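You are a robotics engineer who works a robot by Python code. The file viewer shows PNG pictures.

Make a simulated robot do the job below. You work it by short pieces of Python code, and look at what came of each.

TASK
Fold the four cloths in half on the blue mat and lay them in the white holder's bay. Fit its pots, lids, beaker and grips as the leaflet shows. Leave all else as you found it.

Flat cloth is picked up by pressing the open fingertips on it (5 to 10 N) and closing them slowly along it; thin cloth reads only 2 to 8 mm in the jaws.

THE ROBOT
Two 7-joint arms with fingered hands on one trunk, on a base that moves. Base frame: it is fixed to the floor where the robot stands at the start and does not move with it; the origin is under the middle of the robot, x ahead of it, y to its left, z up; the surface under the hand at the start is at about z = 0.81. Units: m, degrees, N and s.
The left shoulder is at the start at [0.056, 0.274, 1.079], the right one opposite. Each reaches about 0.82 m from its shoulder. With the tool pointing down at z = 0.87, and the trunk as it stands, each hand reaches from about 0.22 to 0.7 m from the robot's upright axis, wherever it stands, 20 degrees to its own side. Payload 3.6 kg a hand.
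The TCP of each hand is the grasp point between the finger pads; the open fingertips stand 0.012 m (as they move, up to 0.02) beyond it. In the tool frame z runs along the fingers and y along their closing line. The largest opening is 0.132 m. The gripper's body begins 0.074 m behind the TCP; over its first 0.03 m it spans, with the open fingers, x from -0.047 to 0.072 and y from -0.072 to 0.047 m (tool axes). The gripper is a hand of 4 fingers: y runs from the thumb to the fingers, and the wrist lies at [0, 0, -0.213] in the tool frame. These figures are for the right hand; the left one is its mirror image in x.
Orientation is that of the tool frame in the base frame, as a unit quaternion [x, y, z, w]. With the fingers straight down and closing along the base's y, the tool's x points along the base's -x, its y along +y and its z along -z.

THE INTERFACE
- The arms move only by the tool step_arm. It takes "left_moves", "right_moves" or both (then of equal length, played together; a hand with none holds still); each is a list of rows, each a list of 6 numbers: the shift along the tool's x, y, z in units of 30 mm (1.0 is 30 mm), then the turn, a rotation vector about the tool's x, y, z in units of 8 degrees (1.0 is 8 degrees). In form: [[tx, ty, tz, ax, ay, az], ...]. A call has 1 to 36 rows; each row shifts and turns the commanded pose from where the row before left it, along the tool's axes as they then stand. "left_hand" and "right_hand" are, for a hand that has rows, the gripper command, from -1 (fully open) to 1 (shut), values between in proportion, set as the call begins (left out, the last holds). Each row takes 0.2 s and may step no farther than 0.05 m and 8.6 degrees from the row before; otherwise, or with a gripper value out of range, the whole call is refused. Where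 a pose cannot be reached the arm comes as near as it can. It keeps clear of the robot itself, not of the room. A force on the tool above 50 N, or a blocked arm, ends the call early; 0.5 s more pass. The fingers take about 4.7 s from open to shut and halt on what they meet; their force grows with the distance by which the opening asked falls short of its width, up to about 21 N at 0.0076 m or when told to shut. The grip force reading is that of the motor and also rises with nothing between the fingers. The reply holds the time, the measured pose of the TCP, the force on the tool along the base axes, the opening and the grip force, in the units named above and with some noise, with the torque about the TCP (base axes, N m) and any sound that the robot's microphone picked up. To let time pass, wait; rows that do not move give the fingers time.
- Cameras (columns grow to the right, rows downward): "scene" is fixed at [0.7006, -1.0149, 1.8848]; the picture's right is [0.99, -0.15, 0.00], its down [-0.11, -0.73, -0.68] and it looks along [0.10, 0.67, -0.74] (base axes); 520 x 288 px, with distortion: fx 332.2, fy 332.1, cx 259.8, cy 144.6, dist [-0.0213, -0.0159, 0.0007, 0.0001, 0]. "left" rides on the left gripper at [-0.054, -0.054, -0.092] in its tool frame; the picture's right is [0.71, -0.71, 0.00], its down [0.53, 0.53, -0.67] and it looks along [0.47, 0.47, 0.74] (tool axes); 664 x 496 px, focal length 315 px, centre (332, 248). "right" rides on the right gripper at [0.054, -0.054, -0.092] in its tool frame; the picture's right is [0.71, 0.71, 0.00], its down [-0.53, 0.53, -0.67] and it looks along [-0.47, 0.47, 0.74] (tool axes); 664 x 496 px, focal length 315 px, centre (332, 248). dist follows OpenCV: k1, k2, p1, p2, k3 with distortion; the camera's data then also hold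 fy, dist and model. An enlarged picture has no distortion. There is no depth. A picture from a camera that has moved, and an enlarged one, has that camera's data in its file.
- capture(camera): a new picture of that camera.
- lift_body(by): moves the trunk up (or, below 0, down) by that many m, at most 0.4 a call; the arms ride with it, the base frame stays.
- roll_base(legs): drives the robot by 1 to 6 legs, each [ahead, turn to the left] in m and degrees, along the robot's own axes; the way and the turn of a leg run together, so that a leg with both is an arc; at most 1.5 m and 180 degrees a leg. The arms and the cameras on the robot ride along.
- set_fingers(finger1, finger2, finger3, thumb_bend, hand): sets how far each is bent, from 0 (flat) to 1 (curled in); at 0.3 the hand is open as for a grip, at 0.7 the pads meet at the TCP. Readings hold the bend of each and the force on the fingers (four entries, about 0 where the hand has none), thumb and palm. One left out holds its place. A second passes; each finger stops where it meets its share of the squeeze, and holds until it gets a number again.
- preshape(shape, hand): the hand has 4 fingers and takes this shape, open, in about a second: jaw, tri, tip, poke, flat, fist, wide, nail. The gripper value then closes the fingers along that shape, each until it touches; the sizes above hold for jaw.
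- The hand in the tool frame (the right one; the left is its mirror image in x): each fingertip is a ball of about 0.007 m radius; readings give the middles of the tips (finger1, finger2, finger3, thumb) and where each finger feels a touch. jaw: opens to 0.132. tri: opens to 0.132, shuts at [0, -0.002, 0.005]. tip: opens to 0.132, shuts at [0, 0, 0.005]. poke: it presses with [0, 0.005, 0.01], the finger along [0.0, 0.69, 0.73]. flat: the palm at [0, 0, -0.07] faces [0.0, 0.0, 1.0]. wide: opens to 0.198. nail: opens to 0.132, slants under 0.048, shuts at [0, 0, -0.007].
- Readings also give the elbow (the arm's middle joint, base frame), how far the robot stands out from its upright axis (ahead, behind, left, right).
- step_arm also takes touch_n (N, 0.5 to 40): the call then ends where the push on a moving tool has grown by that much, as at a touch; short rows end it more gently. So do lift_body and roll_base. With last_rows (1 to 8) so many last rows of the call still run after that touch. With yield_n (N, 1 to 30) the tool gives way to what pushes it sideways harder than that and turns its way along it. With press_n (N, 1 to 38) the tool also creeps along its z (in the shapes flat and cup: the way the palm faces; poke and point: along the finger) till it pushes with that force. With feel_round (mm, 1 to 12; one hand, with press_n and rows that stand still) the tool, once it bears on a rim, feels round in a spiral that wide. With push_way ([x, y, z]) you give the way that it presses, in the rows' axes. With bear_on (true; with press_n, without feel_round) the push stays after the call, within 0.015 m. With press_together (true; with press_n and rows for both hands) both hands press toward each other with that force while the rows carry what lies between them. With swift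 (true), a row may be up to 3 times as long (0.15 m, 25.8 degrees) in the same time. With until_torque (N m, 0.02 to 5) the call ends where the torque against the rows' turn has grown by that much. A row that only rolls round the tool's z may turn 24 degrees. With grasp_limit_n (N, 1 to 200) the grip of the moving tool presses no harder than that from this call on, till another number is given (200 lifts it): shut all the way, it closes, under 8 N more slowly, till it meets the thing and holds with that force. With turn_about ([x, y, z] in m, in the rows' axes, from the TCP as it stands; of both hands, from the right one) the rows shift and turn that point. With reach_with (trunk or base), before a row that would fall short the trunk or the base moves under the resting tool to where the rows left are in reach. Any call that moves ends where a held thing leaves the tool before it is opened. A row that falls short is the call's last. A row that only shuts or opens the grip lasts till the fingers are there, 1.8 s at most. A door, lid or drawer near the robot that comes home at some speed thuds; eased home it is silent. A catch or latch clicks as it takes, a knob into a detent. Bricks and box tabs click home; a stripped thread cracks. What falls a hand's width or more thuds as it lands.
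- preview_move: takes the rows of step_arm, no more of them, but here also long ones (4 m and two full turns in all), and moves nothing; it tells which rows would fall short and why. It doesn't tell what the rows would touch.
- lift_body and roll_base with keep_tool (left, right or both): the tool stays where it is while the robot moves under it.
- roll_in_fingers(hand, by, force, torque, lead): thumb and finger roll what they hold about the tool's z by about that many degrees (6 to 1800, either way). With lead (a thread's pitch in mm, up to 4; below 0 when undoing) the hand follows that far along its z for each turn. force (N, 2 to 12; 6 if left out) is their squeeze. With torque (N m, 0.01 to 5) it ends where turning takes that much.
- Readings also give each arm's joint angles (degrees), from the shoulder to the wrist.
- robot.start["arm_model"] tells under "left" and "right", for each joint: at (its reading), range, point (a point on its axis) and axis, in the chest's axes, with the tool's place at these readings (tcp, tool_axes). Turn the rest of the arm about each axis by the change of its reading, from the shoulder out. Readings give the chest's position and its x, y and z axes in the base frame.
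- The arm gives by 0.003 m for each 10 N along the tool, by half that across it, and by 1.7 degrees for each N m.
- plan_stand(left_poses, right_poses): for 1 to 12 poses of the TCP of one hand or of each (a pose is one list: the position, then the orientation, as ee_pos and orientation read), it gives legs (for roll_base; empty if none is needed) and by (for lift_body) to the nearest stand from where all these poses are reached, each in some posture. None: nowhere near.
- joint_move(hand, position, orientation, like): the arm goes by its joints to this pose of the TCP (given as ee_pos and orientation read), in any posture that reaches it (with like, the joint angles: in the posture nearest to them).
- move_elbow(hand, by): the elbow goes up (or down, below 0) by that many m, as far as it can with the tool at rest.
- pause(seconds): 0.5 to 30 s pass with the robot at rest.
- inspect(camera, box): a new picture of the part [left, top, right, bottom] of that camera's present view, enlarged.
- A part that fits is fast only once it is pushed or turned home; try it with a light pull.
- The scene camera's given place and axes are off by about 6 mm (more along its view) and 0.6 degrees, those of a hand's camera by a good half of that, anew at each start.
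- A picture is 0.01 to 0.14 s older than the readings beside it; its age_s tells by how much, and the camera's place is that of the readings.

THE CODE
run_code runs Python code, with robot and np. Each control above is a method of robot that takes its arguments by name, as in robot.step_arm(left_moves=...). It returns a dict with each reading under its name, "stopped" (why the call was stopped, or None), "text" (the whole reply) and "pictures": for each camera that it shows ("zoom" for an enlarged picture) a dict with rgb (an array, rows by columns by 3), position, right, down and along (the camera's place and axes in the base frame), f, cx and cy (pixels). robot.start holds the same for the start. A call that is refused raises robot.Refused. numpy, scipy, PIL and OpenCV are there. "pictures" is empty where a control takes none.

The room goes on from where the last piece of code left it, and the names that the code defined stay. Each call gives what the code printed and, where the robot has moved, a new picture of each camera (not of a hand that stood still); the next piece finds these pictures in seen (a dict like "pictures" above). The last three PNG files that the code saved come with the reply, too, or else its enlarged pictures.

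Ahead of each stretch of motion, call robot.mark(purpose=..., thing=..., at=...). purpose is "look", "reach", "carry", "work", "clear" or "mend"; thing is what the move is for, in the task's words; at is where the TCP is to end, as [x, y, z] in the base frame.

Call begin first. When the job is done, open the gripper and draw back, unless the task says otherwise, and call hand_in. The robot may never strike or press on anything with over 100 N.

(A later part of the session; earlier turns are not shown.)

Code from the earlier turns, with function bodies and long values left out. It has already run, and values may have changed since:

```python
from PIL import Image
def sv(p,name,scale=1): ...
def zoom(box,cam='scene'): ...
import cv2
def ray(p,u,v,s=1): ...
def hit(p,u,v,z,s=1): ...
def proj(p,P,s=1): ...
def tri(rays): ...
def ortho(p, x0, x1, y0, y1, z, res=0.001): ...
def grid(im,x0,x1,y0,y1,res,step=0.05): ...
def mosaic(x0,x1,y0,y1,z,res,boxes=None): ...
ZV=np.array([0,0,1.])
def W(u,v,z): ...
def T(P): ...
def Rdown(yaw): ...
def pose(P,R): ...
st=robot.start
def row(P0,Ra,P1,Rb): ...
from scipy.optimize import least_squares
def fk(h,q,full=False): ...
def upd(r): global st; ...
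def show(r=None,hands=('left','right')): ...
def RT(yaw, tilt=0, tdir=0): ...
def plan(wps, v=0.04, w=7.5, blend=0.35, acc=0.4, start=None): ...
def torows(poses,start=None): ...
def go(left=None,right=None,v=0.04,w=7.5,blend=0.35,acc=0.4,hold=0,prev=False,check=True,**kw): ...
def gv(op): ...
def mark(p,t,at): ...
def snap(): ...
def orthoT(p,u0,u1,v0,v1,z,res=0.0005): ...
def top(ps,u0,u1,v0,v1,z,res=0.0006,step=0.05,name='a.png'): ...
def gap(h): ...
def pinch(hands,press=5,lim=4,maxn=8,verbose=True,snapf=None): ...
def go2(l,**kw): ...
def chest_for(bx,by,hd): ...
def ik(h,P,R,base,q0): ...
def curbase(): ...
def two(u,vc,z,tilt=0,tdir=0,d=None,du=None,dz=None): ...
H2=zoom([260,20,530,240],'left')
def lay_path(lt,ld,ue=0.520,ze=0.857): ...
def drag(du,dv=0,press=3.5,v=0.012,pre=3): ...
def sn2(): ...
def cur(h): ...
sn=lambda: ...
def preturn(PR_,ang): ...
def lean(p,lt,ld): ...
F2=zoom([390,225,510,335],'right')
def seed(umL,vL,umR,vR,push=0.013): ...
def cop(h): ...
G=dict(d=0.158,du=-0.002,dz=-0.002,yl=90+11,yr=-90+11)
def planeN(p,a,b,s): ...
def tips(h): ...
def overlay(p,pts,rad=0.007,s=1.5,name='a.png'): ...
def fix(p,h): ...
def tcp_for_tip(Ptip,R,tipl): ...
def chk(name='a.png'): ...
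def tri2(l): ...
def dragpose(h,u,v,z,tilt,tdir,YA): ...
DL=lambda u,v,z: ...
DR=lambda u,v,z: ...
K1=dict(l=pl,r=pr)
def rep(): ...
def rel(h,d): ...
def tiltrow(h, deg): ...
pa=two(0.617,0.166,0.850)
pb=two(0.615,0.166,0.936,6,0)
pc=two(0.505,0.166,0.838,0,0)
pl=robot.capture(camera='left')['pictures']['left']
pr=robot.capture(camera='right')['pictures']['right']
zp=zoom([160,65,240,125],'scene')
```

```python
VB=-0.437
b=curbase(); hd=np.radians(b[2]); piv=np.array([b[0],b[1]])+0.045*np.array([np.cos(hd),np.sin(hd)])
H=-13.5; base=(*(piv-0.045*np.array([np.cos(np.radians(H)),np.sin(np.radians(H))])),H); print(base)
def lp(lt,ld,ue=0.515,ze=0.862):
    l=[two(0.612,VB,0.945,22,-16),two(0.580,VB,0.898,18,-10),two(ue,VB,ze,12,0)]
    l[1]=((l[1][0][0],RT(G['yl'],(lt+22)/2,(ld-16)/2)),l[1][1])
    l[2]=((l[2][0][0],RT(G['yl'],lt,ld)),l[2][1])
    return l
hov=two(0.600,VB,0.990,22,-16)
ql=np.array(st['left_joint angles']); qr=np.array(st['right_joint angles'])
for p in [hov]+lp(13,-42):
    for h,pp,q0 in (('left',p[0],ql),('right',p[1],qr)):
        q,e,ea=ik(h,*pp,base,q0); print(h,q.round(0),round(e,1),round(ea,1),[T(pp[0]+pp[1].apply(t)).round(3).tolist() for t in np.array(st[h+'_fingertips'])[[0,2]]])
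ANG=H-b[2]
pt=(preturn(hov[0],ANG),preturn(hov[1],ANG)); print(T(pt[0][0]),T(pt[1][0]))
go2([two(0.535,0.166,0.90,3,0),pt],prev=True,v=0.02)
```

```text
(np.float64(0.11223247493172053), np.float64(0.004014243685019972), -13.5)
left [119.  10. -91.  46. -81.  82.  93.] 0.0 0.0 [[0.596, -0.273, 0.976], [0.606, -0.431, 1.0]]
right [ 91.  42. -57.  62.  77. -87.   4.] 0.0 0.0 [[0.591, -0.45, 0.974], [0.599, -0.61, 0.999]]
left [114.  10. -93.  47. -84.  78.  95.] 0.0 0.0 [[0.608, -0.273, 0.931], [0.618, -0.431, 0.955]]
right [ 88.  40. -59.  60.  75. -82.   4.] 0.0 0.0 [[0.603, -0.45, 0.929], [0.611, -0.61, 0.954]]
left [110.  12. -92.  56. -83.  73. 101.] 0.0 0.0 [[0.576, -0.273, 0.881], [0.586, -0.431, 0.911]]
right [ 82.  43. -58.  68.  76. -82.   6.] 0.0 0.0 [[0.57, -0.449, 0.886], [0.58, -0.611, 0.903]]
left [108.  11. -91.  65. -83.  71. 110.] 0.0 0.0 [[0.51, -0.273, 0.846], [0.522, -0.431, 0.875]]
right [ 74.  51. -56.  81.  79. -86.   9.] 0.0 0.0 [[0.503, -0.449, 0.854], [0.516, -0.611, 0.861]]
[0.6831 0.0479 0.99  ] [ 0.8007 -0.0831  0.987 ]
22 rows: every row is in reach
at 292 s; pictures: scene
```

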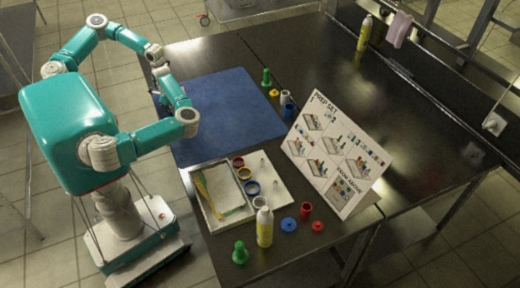

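```python
mark('carry','pink cloth',hov[0][0])
r=go2([two(0.540,0.166,0.895,3,0),two(0.595,0.150,0.960,8,0),pt],v=0.022,acc=0.3)
print(gap('left'),gap('right'))
r=upd(robot.roll_base(legs=[[-0.010,ANG]]))
show(); print(curbase(),gap('left'),gap('right'))
zp=zoom([180,130,280,230],'scene'); sv(zp,'c.png',1.5)
```

```text
0.01357276685130928 0.01472786474679884
t 299.7 stopped None base [0.1135, 0.0063, -11.2] chest [0.1289, 0.0032, 1.0555]
  left T [ 0.6113 -0.3289  0.9898] z [ 0.368 -0.09  -0.926] y [-0.925 -0.137 -0.354] F [ 2.   0.1 -0.1] op 0.0113 gf 5.8 q [118.1, 9.7, -90.4, 46.3, -82.0, 82.3, 93.5]
  right T [ 0.6147 -0.5046  0.9868] z [ 0.36  -0.091 -0.929] y [0.928 0.14  0.346] F [ 0.1 -0.2 -0.2] op 0.0099 gf 5.6 q [92.7, 42.3, -59.6, 61.5, 78.7, -85.4, 4.0]
(np.float64(0.11271902425263933), np.float64(0.006428935407115817), np.float64(-11.285212771496735)) 0.01357276685130928 0.01472786474679884
at 300 s; pictures: scene, right, left, c.png
```

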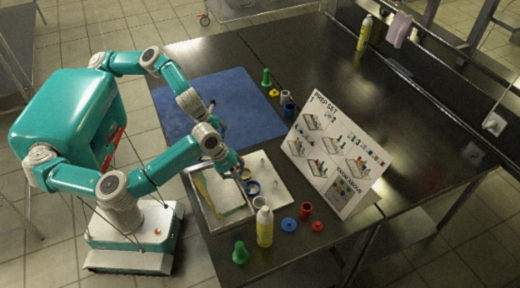

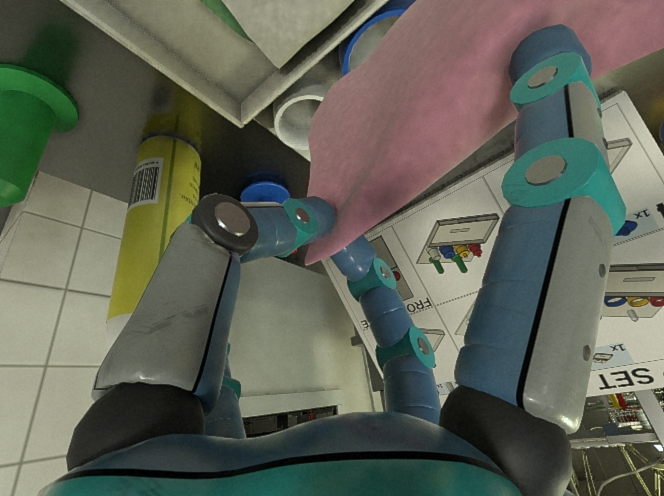

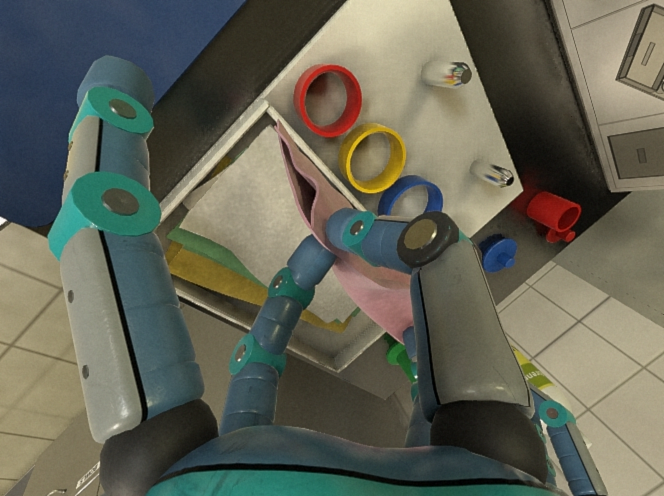

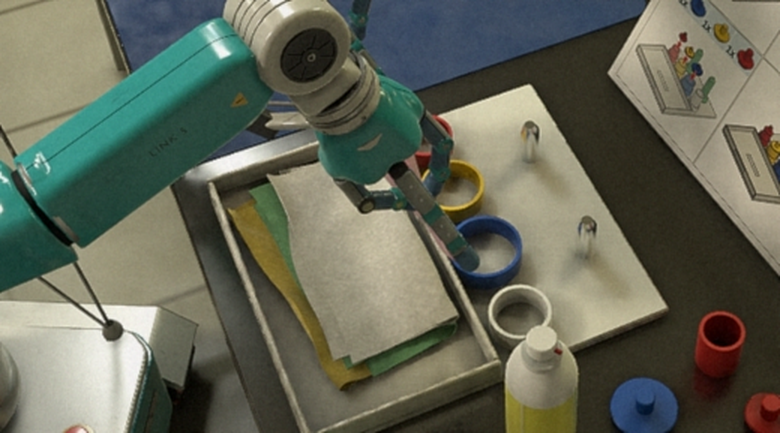

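```python
K4=dict(l=seen['left'],r=seen['right'],z=zp)
path=[two(0.602,VB,0.958,21,-18),lean(two(0.588,VB,0.922,19,-12),21,-24),lean(two(0.558,VB,0.888,16,-6),18,-36),lean(two(0.512,VB,0.860,12,0),15,-48)]
go2(path,prev=True,v=0.014)
mark('carry','pink cloth',path[-1][0][0])
r=go2(path,v=0.014,acc=0.3,hold=1)
show(); print(gap('left'),gap('right'))
pl=robot.capture(camera='left')['pictures']['left']; pr=robot.capture(camera='right')['pictures']['right']
zp=zoom([180,140,260,220],'scene'); sv(zp,'c.png',1.5)
top([fix(pl,'left'),pr],0.45,0.70,-0.62,-0.27,0.838,res=0.0005,step=0.025,name='a.png')
```

```text
15 rows: every row is in reach
t 306.4 stopped None base [0.1135, 0.0062, -11.2] chest [0.1286, 0.0032, 1.0557]
  left T [ 0.512  -0.3492  0.8598] z [ 0.169 -0.19  -0.967] y [-0.983 -0.101 -0.152] F [1.3 0.4 0.1] op 0.0113 gf 5.3 q [103.0, 7.7, -82.8, 63.6, -92.6, 73.9, 109.5]
  right T [ 0.5058 -0.5252  0.8572] z [ 0.207 -0.003 -0.978] y [0.974 0.091 0.206] F [ 0.1 -0.2 -0.2] op 0.0099 gf 5.4 q [73.5, 56.1, -58.4, 84.9, 81.5, -83.3, 11.0]
0.01357276685130928 0.01472786474679884
at 306 s; pictures: scene, right, left, c.png, a.png
```

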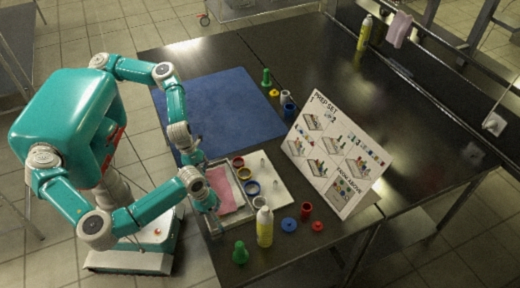

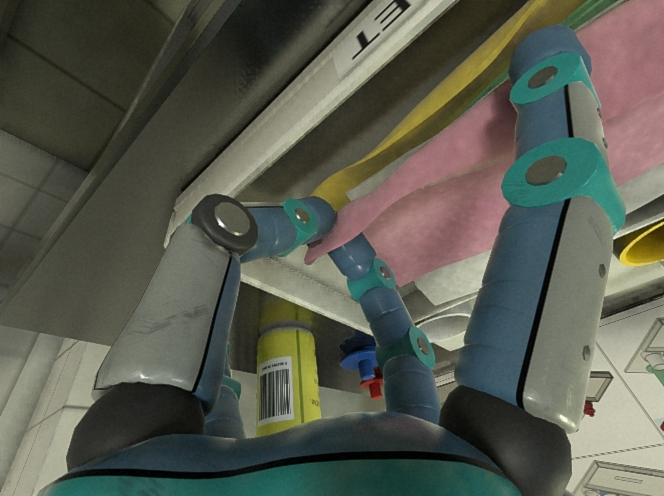

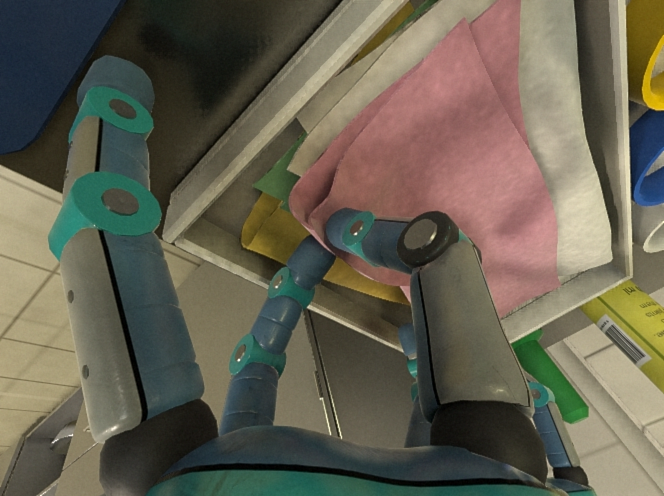

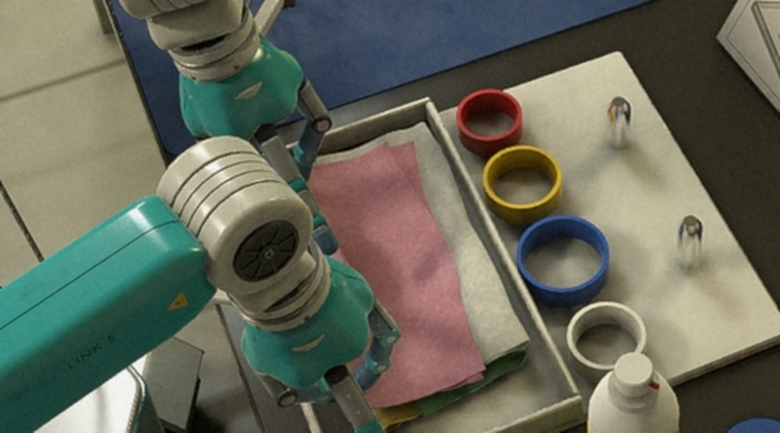

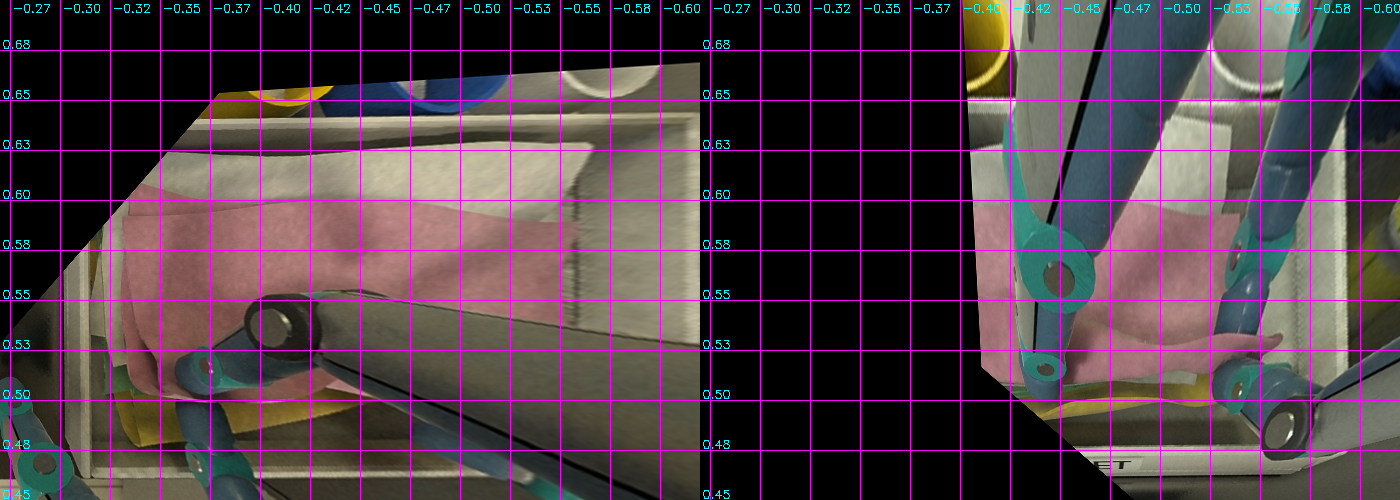

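```python
mark('clear','pink cloth',W(0.50,-0.349,0.93))
d=W(-0.012,0,0.006)
r=go(left=[rel('left',d)],right=[rel('right',d)],v=0.004,acc=1,left_hand=gv(0.034),right_hand=gv(0.034),check=False)
print(gap('left'),gap('right'),st['left_force'],st['right_force'])
d=W(0.0,0,0.065)
r=go(left=[rel('left',d)],right=[rel('right',d)],v=0.025)
pl=robot.capture(camera='left')['pictures']['left']; pr=robot.capture(camera='right')['pictures']['right']
zp=zoom([180,140,260,220],'scene'); sv(zp,'c.png',1.5)
top([fix(pl,'left'),pr],0.45,0.70,-0.62,-0.27,0.838,res=0.0005,step=0.025,name='a.png')
```

```text
0.04730475663186526 0.04661040656334162 [1.1, 0.6, 0.4] [0.1, -0.2, -0.2]
at 309 s; pictures: scene, right, left, c.png, a.png
```

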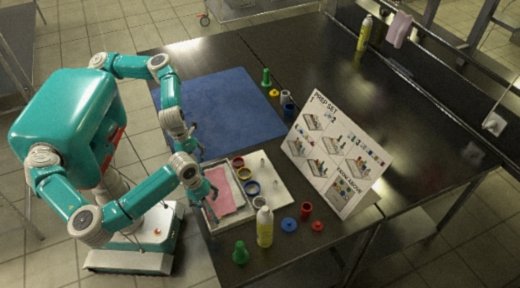

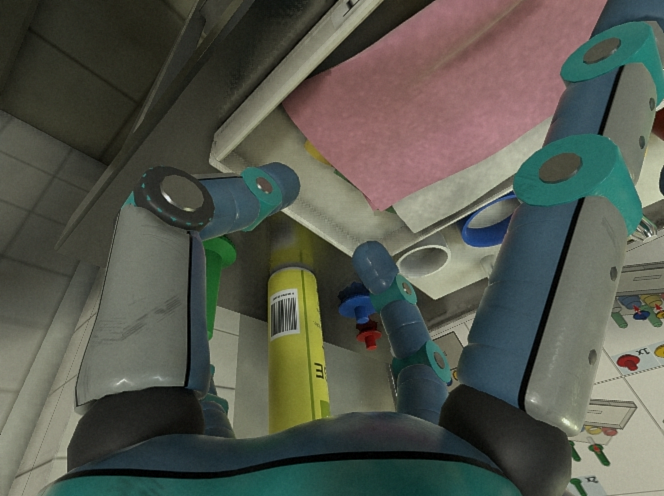

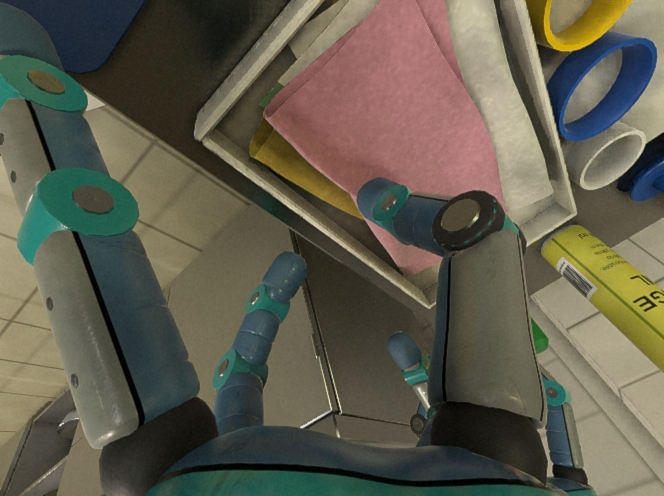

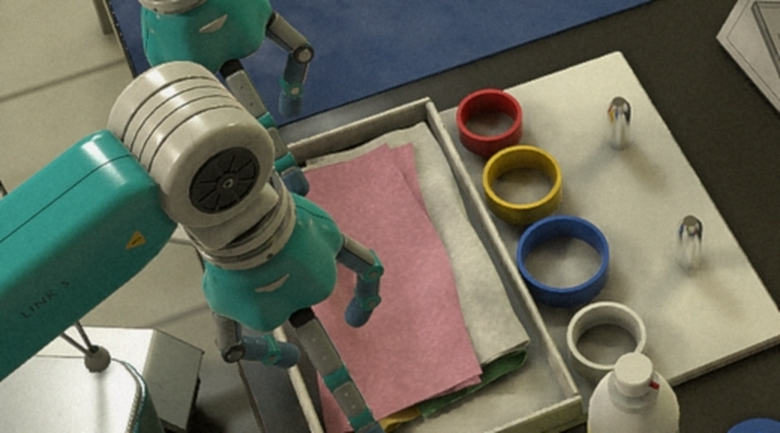

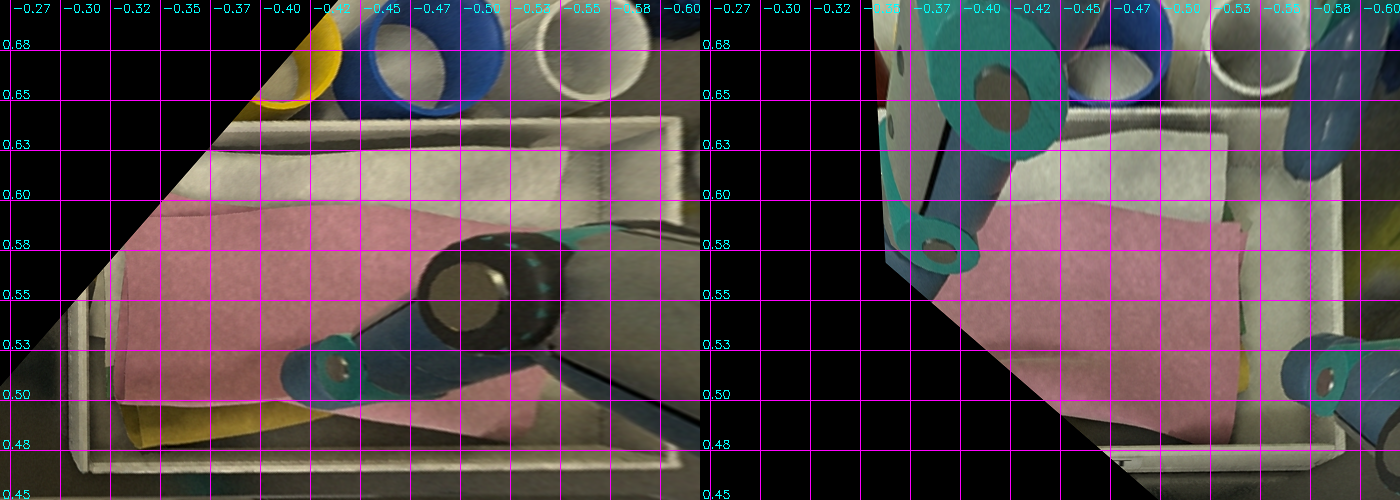

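```python
K5=dict(l=pl,r=pr,z=zp)
zl=zoom([275,80,400,225],'scene')
im=zl['rgb'].astype(np.uint8); print(im.shape)
src=np.float32([proj(zl,hit(seen['scene'],*p,0.9)) for p in ((315,89),(392,161),(343,219),(281,146))])
Hm=cv2.getPerspectiveTransform(src,np.float32([[20,20],[1180,20],[1180,830],[20,830]]))
Image.fromarray(cv2.warpPerspective(im,Hm,(1200,850),flags=cv2.INTER_CUBIC)).save('a.png')
zs=zoom([225,150,335,270],'scene'); sv(zs,'b.png',2)
zf=zoom([255,60,310,125],'scene'); sv(zf,'c.png',2)
```

```text
(289, 520, 3)
at 309 s; pictures: a.png, b.png, c.png
```

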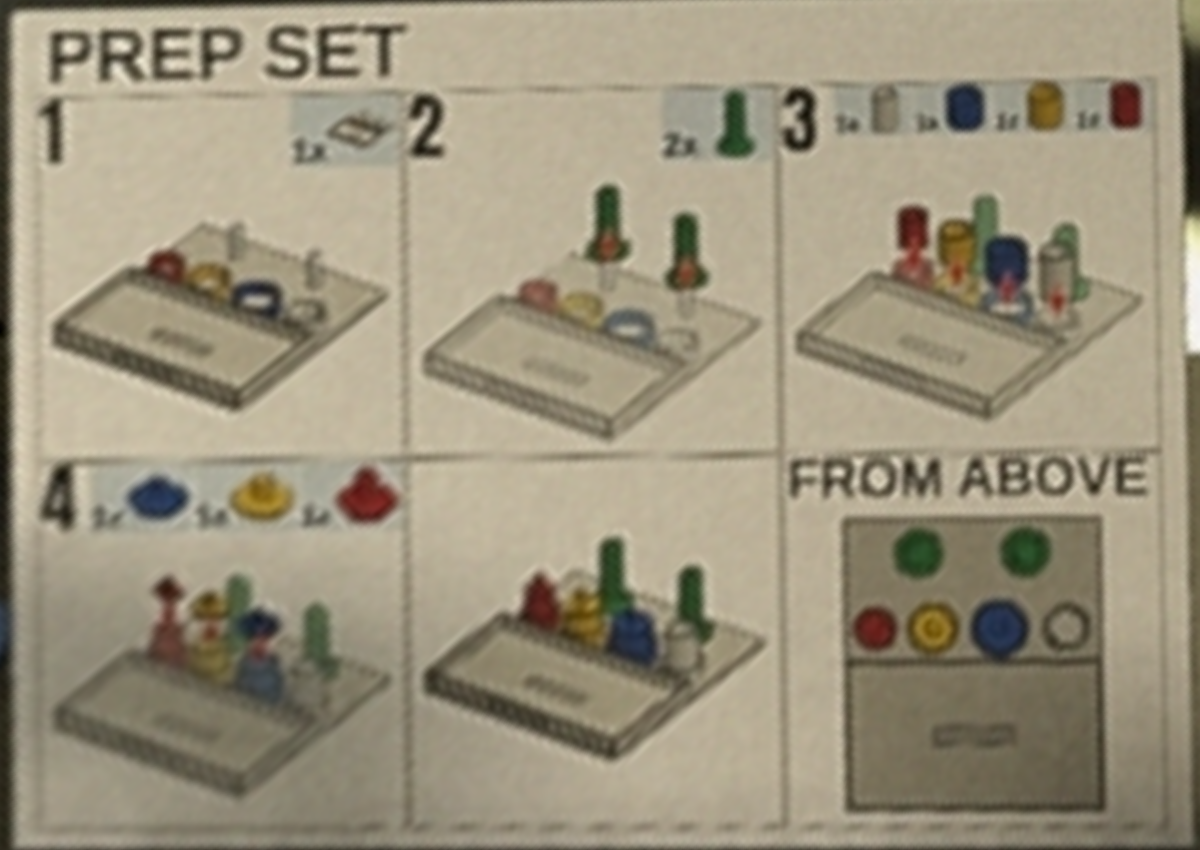

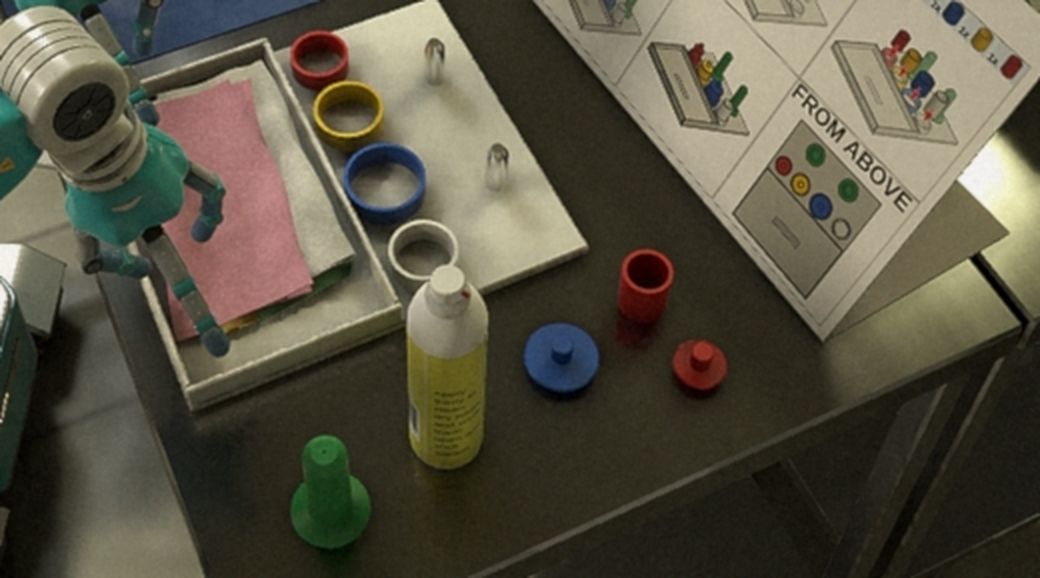

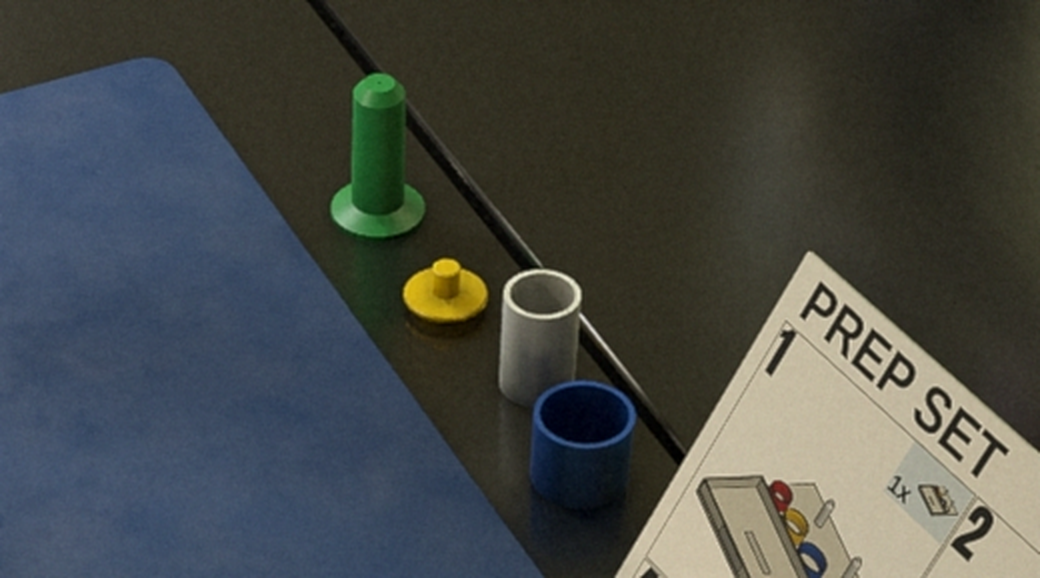

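```python
from scipy.ndimage import map_coordinates, gaussian_filter
def projN(p,P):
    q=np.atleast_2d(P)-p['position']; z=q@p['along']
    return np.stack([p['cx']+p['f']*(q@p['right'])/z, p['cy']+p.get('fy',p['f'])*(q@p['down'])/z],1)
def feat_pts(p,c,feats,ax=None,n=48):
    # c: axis point (x,y[,z0]); feats: ('all'|'front'|'back',r,z) or ('side',r,z0,z1); returns points, tangents (3D)
    c=np.array([c[0],c[1],c[2] if len(c)>2 else 0.]); a=ZV if ax is None else ax/np.linalg.norm(ax)
    d=p['position']-c; d=d-a*(d@a); D=np.linalg.norm(d); e1=d/D; e2=np.cross(a,e1)
    P=[];Tn=[]
    for f in feats:
        al=np.arccos(min(0.99,f[1]/D))
        if f[0]=='side':
            for sg in (1,-1):
                for z in np.linspace(f[2],f[3],n//4):
                    P.append(c+a*z+f[1]*(np.cos(al)*e1+sg*np.sin(al)*e2)); Tn.append(a)
        else:
            th={'all':np.linspace(0,2*np.pi,n,endpoint=False),'front':np.linspace(-al*.92,al*.92,n//2),'back':np.linspace(al*1.08,2*np.pi-al*1.08,n//2)}[f[0]]
            for t in th:
                P.append(c+a*f[2]+f[1]*(np.cos(t)*e1+np.sin(t)*e2)); Tn.append(-np.sin(t)*e1+np.cos(t)*e2)
    return np.array(P),np.array(Tn)
def edges(p,P,Tn,win):
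    if '_g' not in p: p['_g']=np.stack([gaussian_filter(np.sqrt(p['rgb'][...,k].astype(float)+4),0.7) for k in range(3)])
    uv=projN(p,P); t=projN(p,P+Tn*1e-4)-uv; t/=np.linalg.norm(t,axis=1)[:,None]+1e-12; nn=np.stack([-t[:,1],t[:,0]],1)
    s=np.arange(-win,win+.01,0.25); I=0
    for o in (-1,0,1):
        X=uv[:,None,:]+s[None,:,None]*nn[:,None,:]+o*t[:,None,:]
        I=I+np.stack([map_coordinates(p['_g'][k],[X[...,1],X[...,0]],order=1,mode='nearest') for k in range(3)])
    g=np.linalg.norm(np.gradient(I,axis=2),axis=0)/3*4; gw=g*np.exp(-0.5*(s/(win*0.9))**2)
    j=gw.argmax(1); H,Wd=p['rgb'].shape[:2]
    ok=(j>0)&(j<len(s)-1)&(uv[:,0]>2)&(uv[:,0]<Wd-3)&(uv[:,1]>2)&(uv[:,1]<H-3)&(g[np.arange(len(j)),j]>0.07)
    return uv+s[j][:,None]*nn,nn,ok
def fitm(model,x0,wins=(6,4,3,2),prior=None,show_=None):
    # model(x)-> list of (picture,c,feats[,ax])
    x=np.array(x0,float)
    for win in wins:
        obs=[]
        for m in model(x): obs.append(edges(m[0],*feat_pts(*m),win*m[0].get('ws',1)))
        def res(x):
            r=[((projN(m[0],feat_pts(*m)[0])-o[0])*o[1]).sum(1)[o[2]]/m[0].get('ws',1) for m,o in zip(model(x),obs)]
            return np.concatenate(r+([prior(x)] if prior else []))
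        s=least_squares(res,x,loss='cauchy',f_scale=0.5,x_scale=1e-3,diff_step=None); x=s.x
    r=res(x); 
    if show_: draw(model(x),show_)
    return x,float(np.median(np.abs(r))),len(r)
def draw(ms,name,size=420):
    tiles=[]; pics=[]
    for m in ms:
        if not any(m[0] is q for q in pics): pics.append(m[0])
    for p in pics:
        uv=np.vstack([projN(p,feat_pts(*m)[0]) for m in ms if m[0] is p]); c=(uv.min(0)+uv.max(0))/2; h=(uv.max(0)-uv.min(0)).max()*0.62+4; s=size/(2*h)
        M=np.array([[s,0,size/2-s*c[0]],[0,s,size/2-s*c[1]]]); im=cv2.warpAffine(p['rgb'].astype(np.uint8),M,(size,size),flags=cv2.INTER_CUBIC)
        im=(255*(im/255.)**0.75).astype(np.uint8)
        for q in uv*s+M[:,2]: cv2.circle(im,(int(round(q[0])),int(round(q[1]))),1,(255,0,255),-1)
        tiles.append(im)
    k=min(len(tiles),3 if size>330 else 4)
    while len(tiles)%k: tiles.append(np.zeros_like(tiles[0]))
    out=np.vstack([np.hstack(tiles[i:i+k]) for i in range(0,len(tiles),k)])
    if name: Image.fromarray(out).save(name)
    return out
def mosaicP(ps,name,w=440):
    ims=[cv2.resize(p['rgb'].astype(np.uint8),(w,int(w*0.75)),interpolation=cv2.INTER_AREA) for p in ps]
    while len(ims)%3: ims.append(np.zeros_like(ims[0]))
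    Image.fromarray(np.vstack([np.hstack(ims[i:i+3]) for i in range(0,len(ims),3)])).save(name)
names=['H1','H1b','H2','H2b','H2full','H3','H3b','H3full','G2r','F1','F2','F3','Ffull']
mosaicP([globals()[n] for n in names]+[K1['l'],K1['r']],'a.png')
for n in names: print(n,T(globals()[n]['position']).round(3),round(globals()[n]['f']))
```

```text
Traceback (most recent call last):
  File "code131", line 65, in <module>
    mosaicP([globals()[n] for n in names]+[K1['l'],K1['r']],'a.png')
    ~~~~~~~^^^^^^^^^^^^^^^^^^^^^^^^^^^^^^^^^^^^^^^^^^^^^^^^^^^^^^^^^
  File "code131", line 61, in mosaicP
    ims=[cv2.resize(p['rgb'].astype(np.uint8),(w,int(w*0.75)),interpolation=cv2.INTER_AREA) for p in ps]
                    ~^^^^^^^
KeyError: 'rgb'
at 309 s; pictures: none, as the robot has not moved
```

```python
ALL={}
def collect(n,o):
    if isinstance(o,dict):
        if 'rgb' in o: ALL[n]=o
        else:
            for k,v in o.items(): collect(f'{n}.{k}',v)
    elif isinstance(o,(list,tuple)):
        for k,v in enumerate(o): collect(f'{n}.{k}',v)
for n in names+['K1','K2','K4','K5','Hw']: collect(n,globals()[n])
for i,(n,p) in enumerate(ALL.items()): print(i,n,T(p['position']).round(3),round(p['f']))
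ims=[]
for i,(n,p) in enumerate(ALL.items()):
    im=cv2.resize(p['rgb'].astype(np.uint8),(280,210),interpolation=cv2.INTER_AREA); cv2.putText(im,n,(5,20),0,0.6,(255,0,255),2); ims.append(im)
while len(ims)%5: ims.append(np.zeros_like(ims[0]))
Image.fromarray(np.vstack([np.hstack(ims[i:i+5]) for i in range(0,len(ims),5)])).save('a.png')
```

```text
0 H1 [ 0.465 -0.465  1.065] 868
1 H1b [ 0.465 -0.465  1.065] 1494
2 H2 [ 0.608 -0.266  1.064] 710
3 H2b [ 0.608 -0.266  1.064] 1302
4 H2full [ 0.608 -0.266  1.064] 315
5 H3 [ 0.579 -0.359  1.033] 486
6 H3b [ 0.579 -0.359  1.033] 1302
7 H3full [ 0.579 -0.359  1.033] 315
8 G2r [ 0.428 -0.467  1.05 ] 697
9 F1 [ 0.691 -0.129  1.001] 1302
10 F2 [ 0.691 -0.129  1.001] 1420
11 F3 [0.64  0.095 1.025] 539
12 Ffull.scene [ 0.408 -1.164  1.885] 332
13 Ffull.right [ 0.691 -0.129  1.001] 315
14 Ffull.left [0.64  0.095 1.025] 315
15 K1.l [0.747 0.319 1.026] 315
16 K1.r [0.654 0.127 0.972] 315
17 K2.l [0.756 0.316 0.949] 315
18 K2.r [0.662 0.126 0.891] 315
19 K4.l [ 0.622 -0.259  1.087] 315
20 K4.r [ 0.526 -0.451  1.046] 315
21 K4.z [ 0.408 -1.164  1.885] 957
22 K5.l [ 0.534 -0.272  1.018] 315
23 K5.r [ 0.418 -0.478  1.005] 315
24 K5.z [ 0.408 -1.164  1.885] 1197
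25 Hw.l [ 0.607 -0.257  1.059] 315
26 Hw.r [ 0.433 -0.519  1.04 ] 315
27 Hw.z [ 0.408 -1.164  1.885] 1197
at 309 s; pictures: a.png
```

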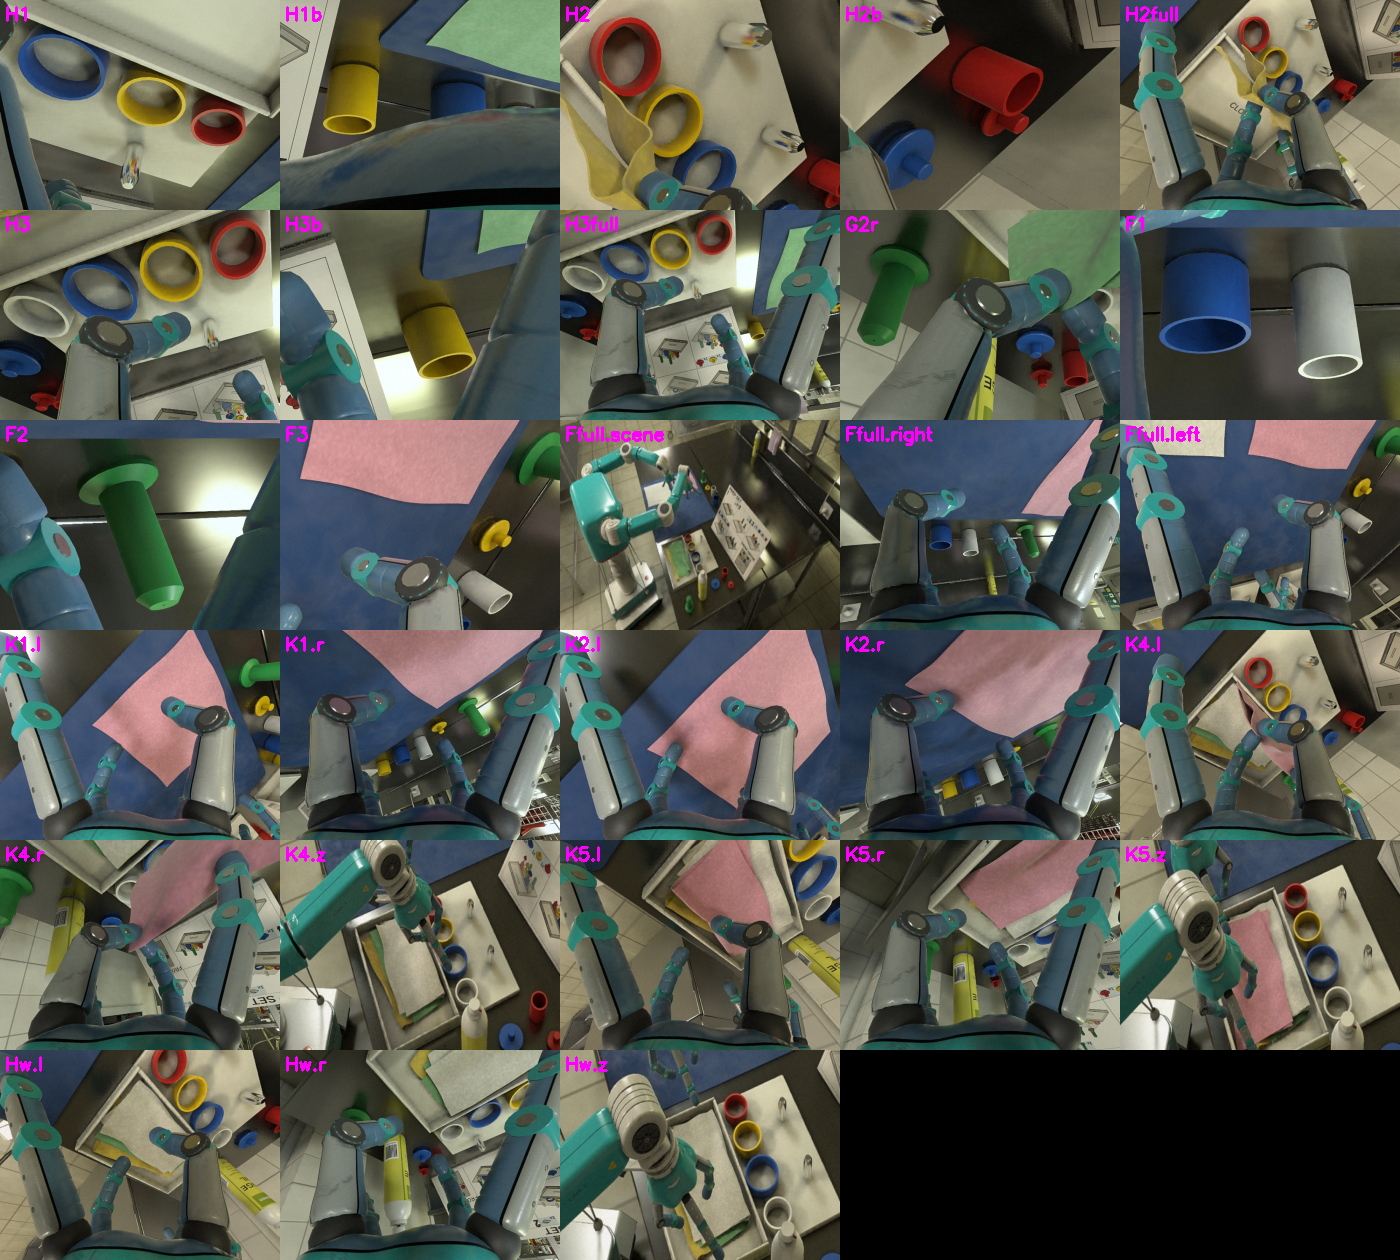

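```python
def zoomat(P,cam='scene',k=6,ref=None):
    ref=ref or robot.capture(camera=cam)['pictures'][cam]
    H,Wd=ref['rgb'].shape[:2]; c=proj(ref,P); w=Wd/k; h=H/k
    x0=int(np.clip(c[0]-w/2,0,Wd-w-1)); y0=int(np.clip(c[1]-h/2,0,H-h-1))
    return zoom([x0,y0,int(x0+w+.99),int(y0+h+.99)],cam)
SC=robot.capture(camera='scene')['pictures']['scene']
def two_pt(p,bot,topp,z0=0.81):
    B=hit(p,*bot,z0,s=2); zs_=np.linspace(z0,z0+0.15,301); e=[np.linalg.norm(proj(p,[B[0],B[1],z],2)-topp) for z in zs_]; return B,zs_[int(np.argmin(e))]
PART={}
for n,p,bot,tp,r0 in (('redpot',zs,(640,305),(646,270),0.02),('beaker',zf,(538,382),(542,293),0.022),('bluepot',zf,(580,478),(585,413),0.028)):
    B,zt=two_pt(p,bot,tp); q=zoomat(B+ZV*0.03,ref=SC)
    mod=lambda x:[(q,x[:2],[('all',x[2],x[3]),('all',x[4],x[3]),('side',x[2],0.82,x[3]-0.003),('front',x[2],0.811)])]
    x,e,k=fitm(mod,[B[0],B[1],r0,zt,r0-0.003],wins=(4,3,2)); print(n,T([x[0],x[1],0]).round(4),x[2:].round(4),round(e,2),k); PART[n]=(x,mod(x))
RING={}
for n,px,r0 in (('red',(320,53),0.025),('yellow',(349,106),0.029),('blue',(385,175),0.033),('white',(423,245),0.027)):
    B=hit(zs,*px,0.839,s=2); q=zoomat(B,ref=SC)
    mod=lambda x:[(q,x[:2],[('all',x[2],0.839),('all',x[3],0.839)])]
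    x,e,k=fitm(mod,[B[0],B[1],r0,r0-0.003],wins=(4,3,2)); print(n,T([x[0],x[1],0]).round(4),x[2:].round(4),round(e,2),k); RING[n]=(x,mod(x))
draw(sum([v[1] for v in PART.values()],[])+sum([v[1] for v in RING.values()],[]),'a.png',size=330)
ims=[]
for n,P in (('g1',hit(zf,378,208,0.812,s=2)+ZV*0.045),('g2',hit(zs,330,510,0.812,s=2)+ZV*0.045),('ylid',hit(zf,445,293,0.82,s=2)),('blid',hit(zs,562,358,0.82,s=2)),('rlid',hit(zs,699,365,0.82,s=2)),('pin1',hit(zs,435,45,0.86,s=2)),('pin2',hit(zs,498,150,0.86,s=2))):
    q=zoomat(P,ref=SC); PART[n]=(P,q); print(n,T(P).round(4)); ims.append(cv2.resize(q['rgb'][:,160:360].astype(np.uint8),None,fx=1.7,fy=1.7,interpolation=cv2.INTER_CUBIC))
ims.append(np.zeros_like(ims[0]))
Image.fromarray(np.vstack([np.hstack(ims[:4]),np.hstack(ims[4:])])).save('b.png')
```

```text
code131:11: RuntimeWarning: invalid value encountered in arccos
  al=np.arccos(min(0.99,f[1]/D))
redpot [ 0.8193 -0.6473  0.    ] [0.019  0.8592 0.0155] 0.04 144
beaker [ 1.0289 -0.0575  0.    ] [0.0212 0.8735 0.0212] 0.1 144
bluepot [ 1.016 -0.135  0.   ] [0.0272 0.8536 0.0234] 0.01 144
red [ 0.6768 -0.3364  0.    ] [0.0249 0.0216] 0.02 96
yellow [ 0.6773 -0.4009  0.    ] [0.0289 0.0256] 0.04 96
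blue [ 0.6781 -0.4758  0.    ] [0.0329 0.0297] 0.04 96
white [ 0.6787 -0.5482  0.    ] [0.0251 0.025 ] 0.47 93
g1 [1.0135 0.1216 0.857 ]
g2 [ 0.5403 -0.703   0.857 ]
ylid [1.0111 0.0243 0.82  ]
blid [ 0.74   -0.6671  0.82  ]
rlid [ 0.8301 -0.7132  0.82  ]
pin1 [ 0.7635 -0.3831  0.86  ]
pin2 [ 0.7649 -0.5022  0.86  ]
at 309 s; pictures: a.png, b.png
```

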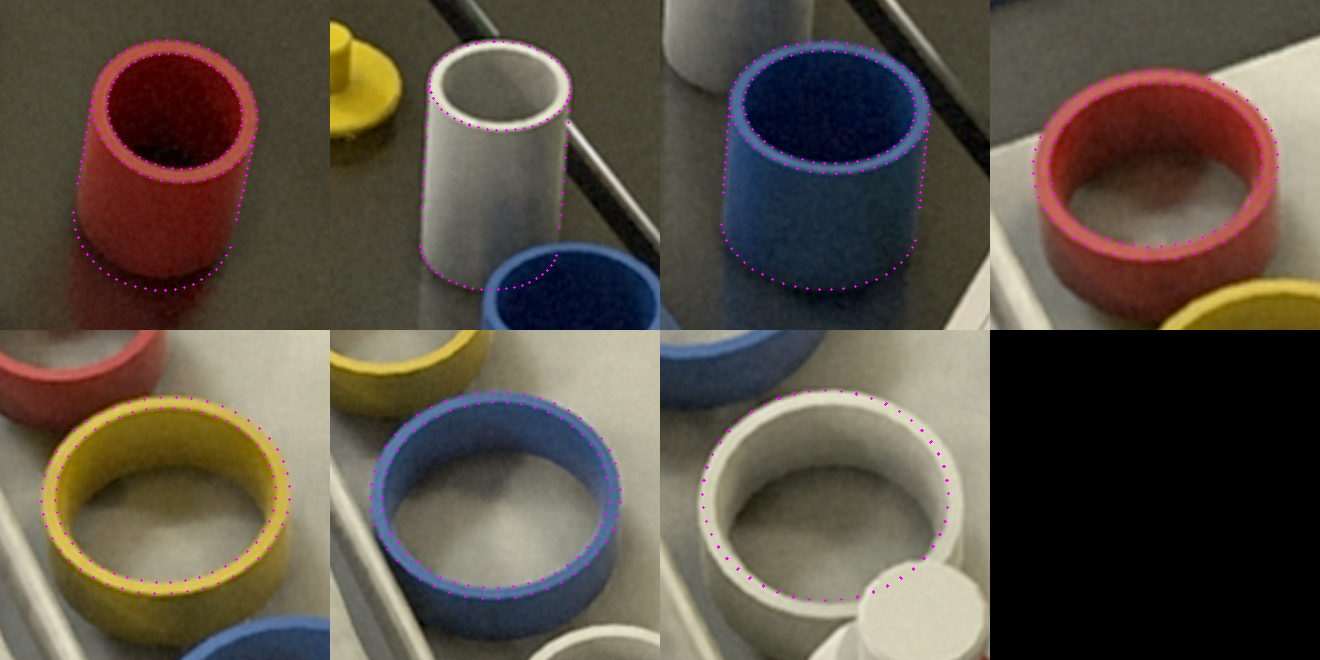

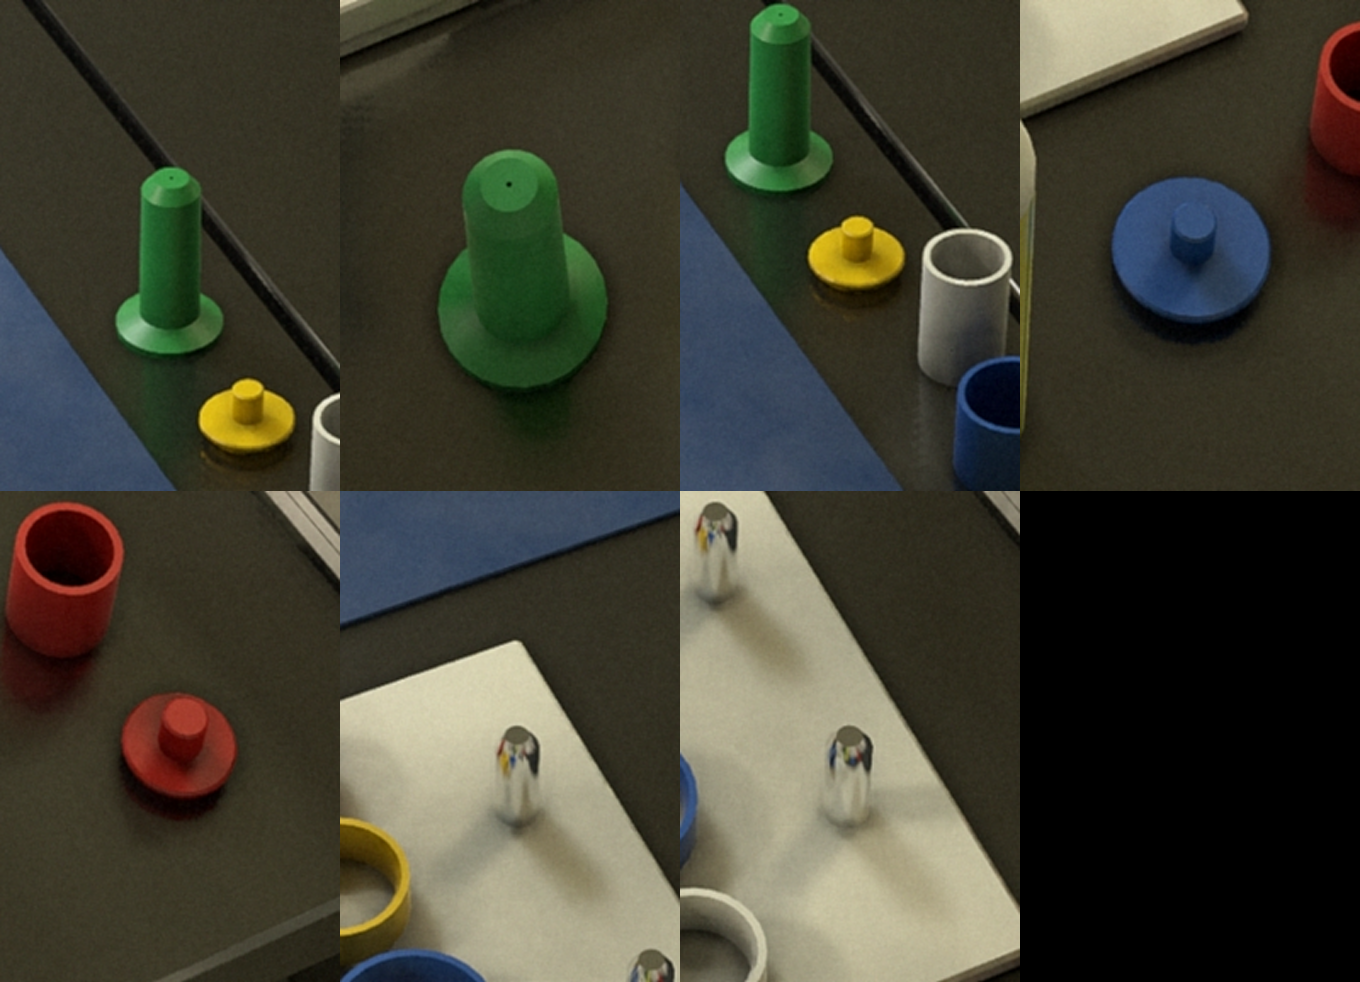

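```python
MS=[]
for n in ('g1','g2'):
    P,q=PART[n][:2]
    mod=lambda x:[(q,x[:2],[('all',x[2],x[3]),('side',x[4],0.826,0.885),('front',x[5],0.810),('all',x[5],x[6])])]
    zt=0.81+0.09
    px={'g1':(171/1.7+160,178/1.7),'g2':((509-340)/1.7+160,184/1.7)}[n]
    zz=np.linspace(0.85,0.95,201); zt=zz[np.argmin([np.linalg.norm(proj(q,[P[0],P[1],z])-px) for z in zz])]
    x,e,k=fitm(mod,[P[0],P[1],0.008,zt,0.015,0.027,0.813],wins=(4,3,2,2)); print(n,T([x[0],x[1],0]).round(4),x[2:].round(4),round(e,2),k); MS+=mod(x); PART[n]=(P,q,x)
for n,r0 in (('ylid',0.024),('blid',0.028),('rlid',0.02)):
    P,q=PART[n][:2]
    mod=lambda x:[(q,x[:2],[('all',x[2],0.819),('all',x[3],x[4]),('side',x[5],0.822,0.832)])]
    x,e,k=fitm(mod,[P[0],P[1],r0,0.0068,0.836,0.0075],wins=(4,3,2,2)); print(n,T([x[0],x[1],0]).round(4),x[2:].round(4),round(e,2),k); MS+=mod(x); PART[n]=(P,q,x)
PIN={}
for n,bot,tp in (('pin1',((517-340)/1.7+160,(809-491)/1.7),((518-340)/1.7+160,(736-491)/1.7)),('pin2',((847-680)/1.7+160,(809-491)/1.7),((850-680)/1.7+160,(736-491)/1.7))):
    P,q=PART[n][:2]; B=hit(q,*bot,0.817); zz=np.linspace(0.83,0.88,201); zt=zz[np.argmin([np.linalg.norm(proj(q,[B[0],B[1],z])-tp) for z in zz])]
    print(n,T(B).round(4),zt); PIN[n]=B
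    MS+=[(q,B[:2],[('all',0.0045,zt),('side',0.008,0.82,0.845),('front',0.008,0.817)])]
draw(MS,'a.png',size=330)
sv(H2,'b.png',1.5); sv(F2,'c.png',1.5)
```

```text
g1 [1.0145 0.1249 0.    ] [0.0091 0.8982 0.0152 0.0282 0.8101] 0.24 144
g2 [ 0.5413 -0.7016  0.    ] [0.009  0.8977 0.0154 0.0279 0.8101] 0.26 143
ylid [1.0119 0.0249 0.    ] [0.0243 0.0081 0.8374 0.0072] 0.22 119
blid [ 0.7401 -0.6659  0.    ] [0.0281 0.007  0.8388 0.0077] 0.24 120
rlid [ 0.8313 -0.7127  0.    ] [0.0201 0.0076 0.8372 0.0077] 0.24 120
pin1 [ 0.7632 -0.3834  0.817 ] 0.863
pin2 [ 0.7647 -0.504   0.817 ] 0.864
at 309 s; pictures: a.png, b.png, c.png
```

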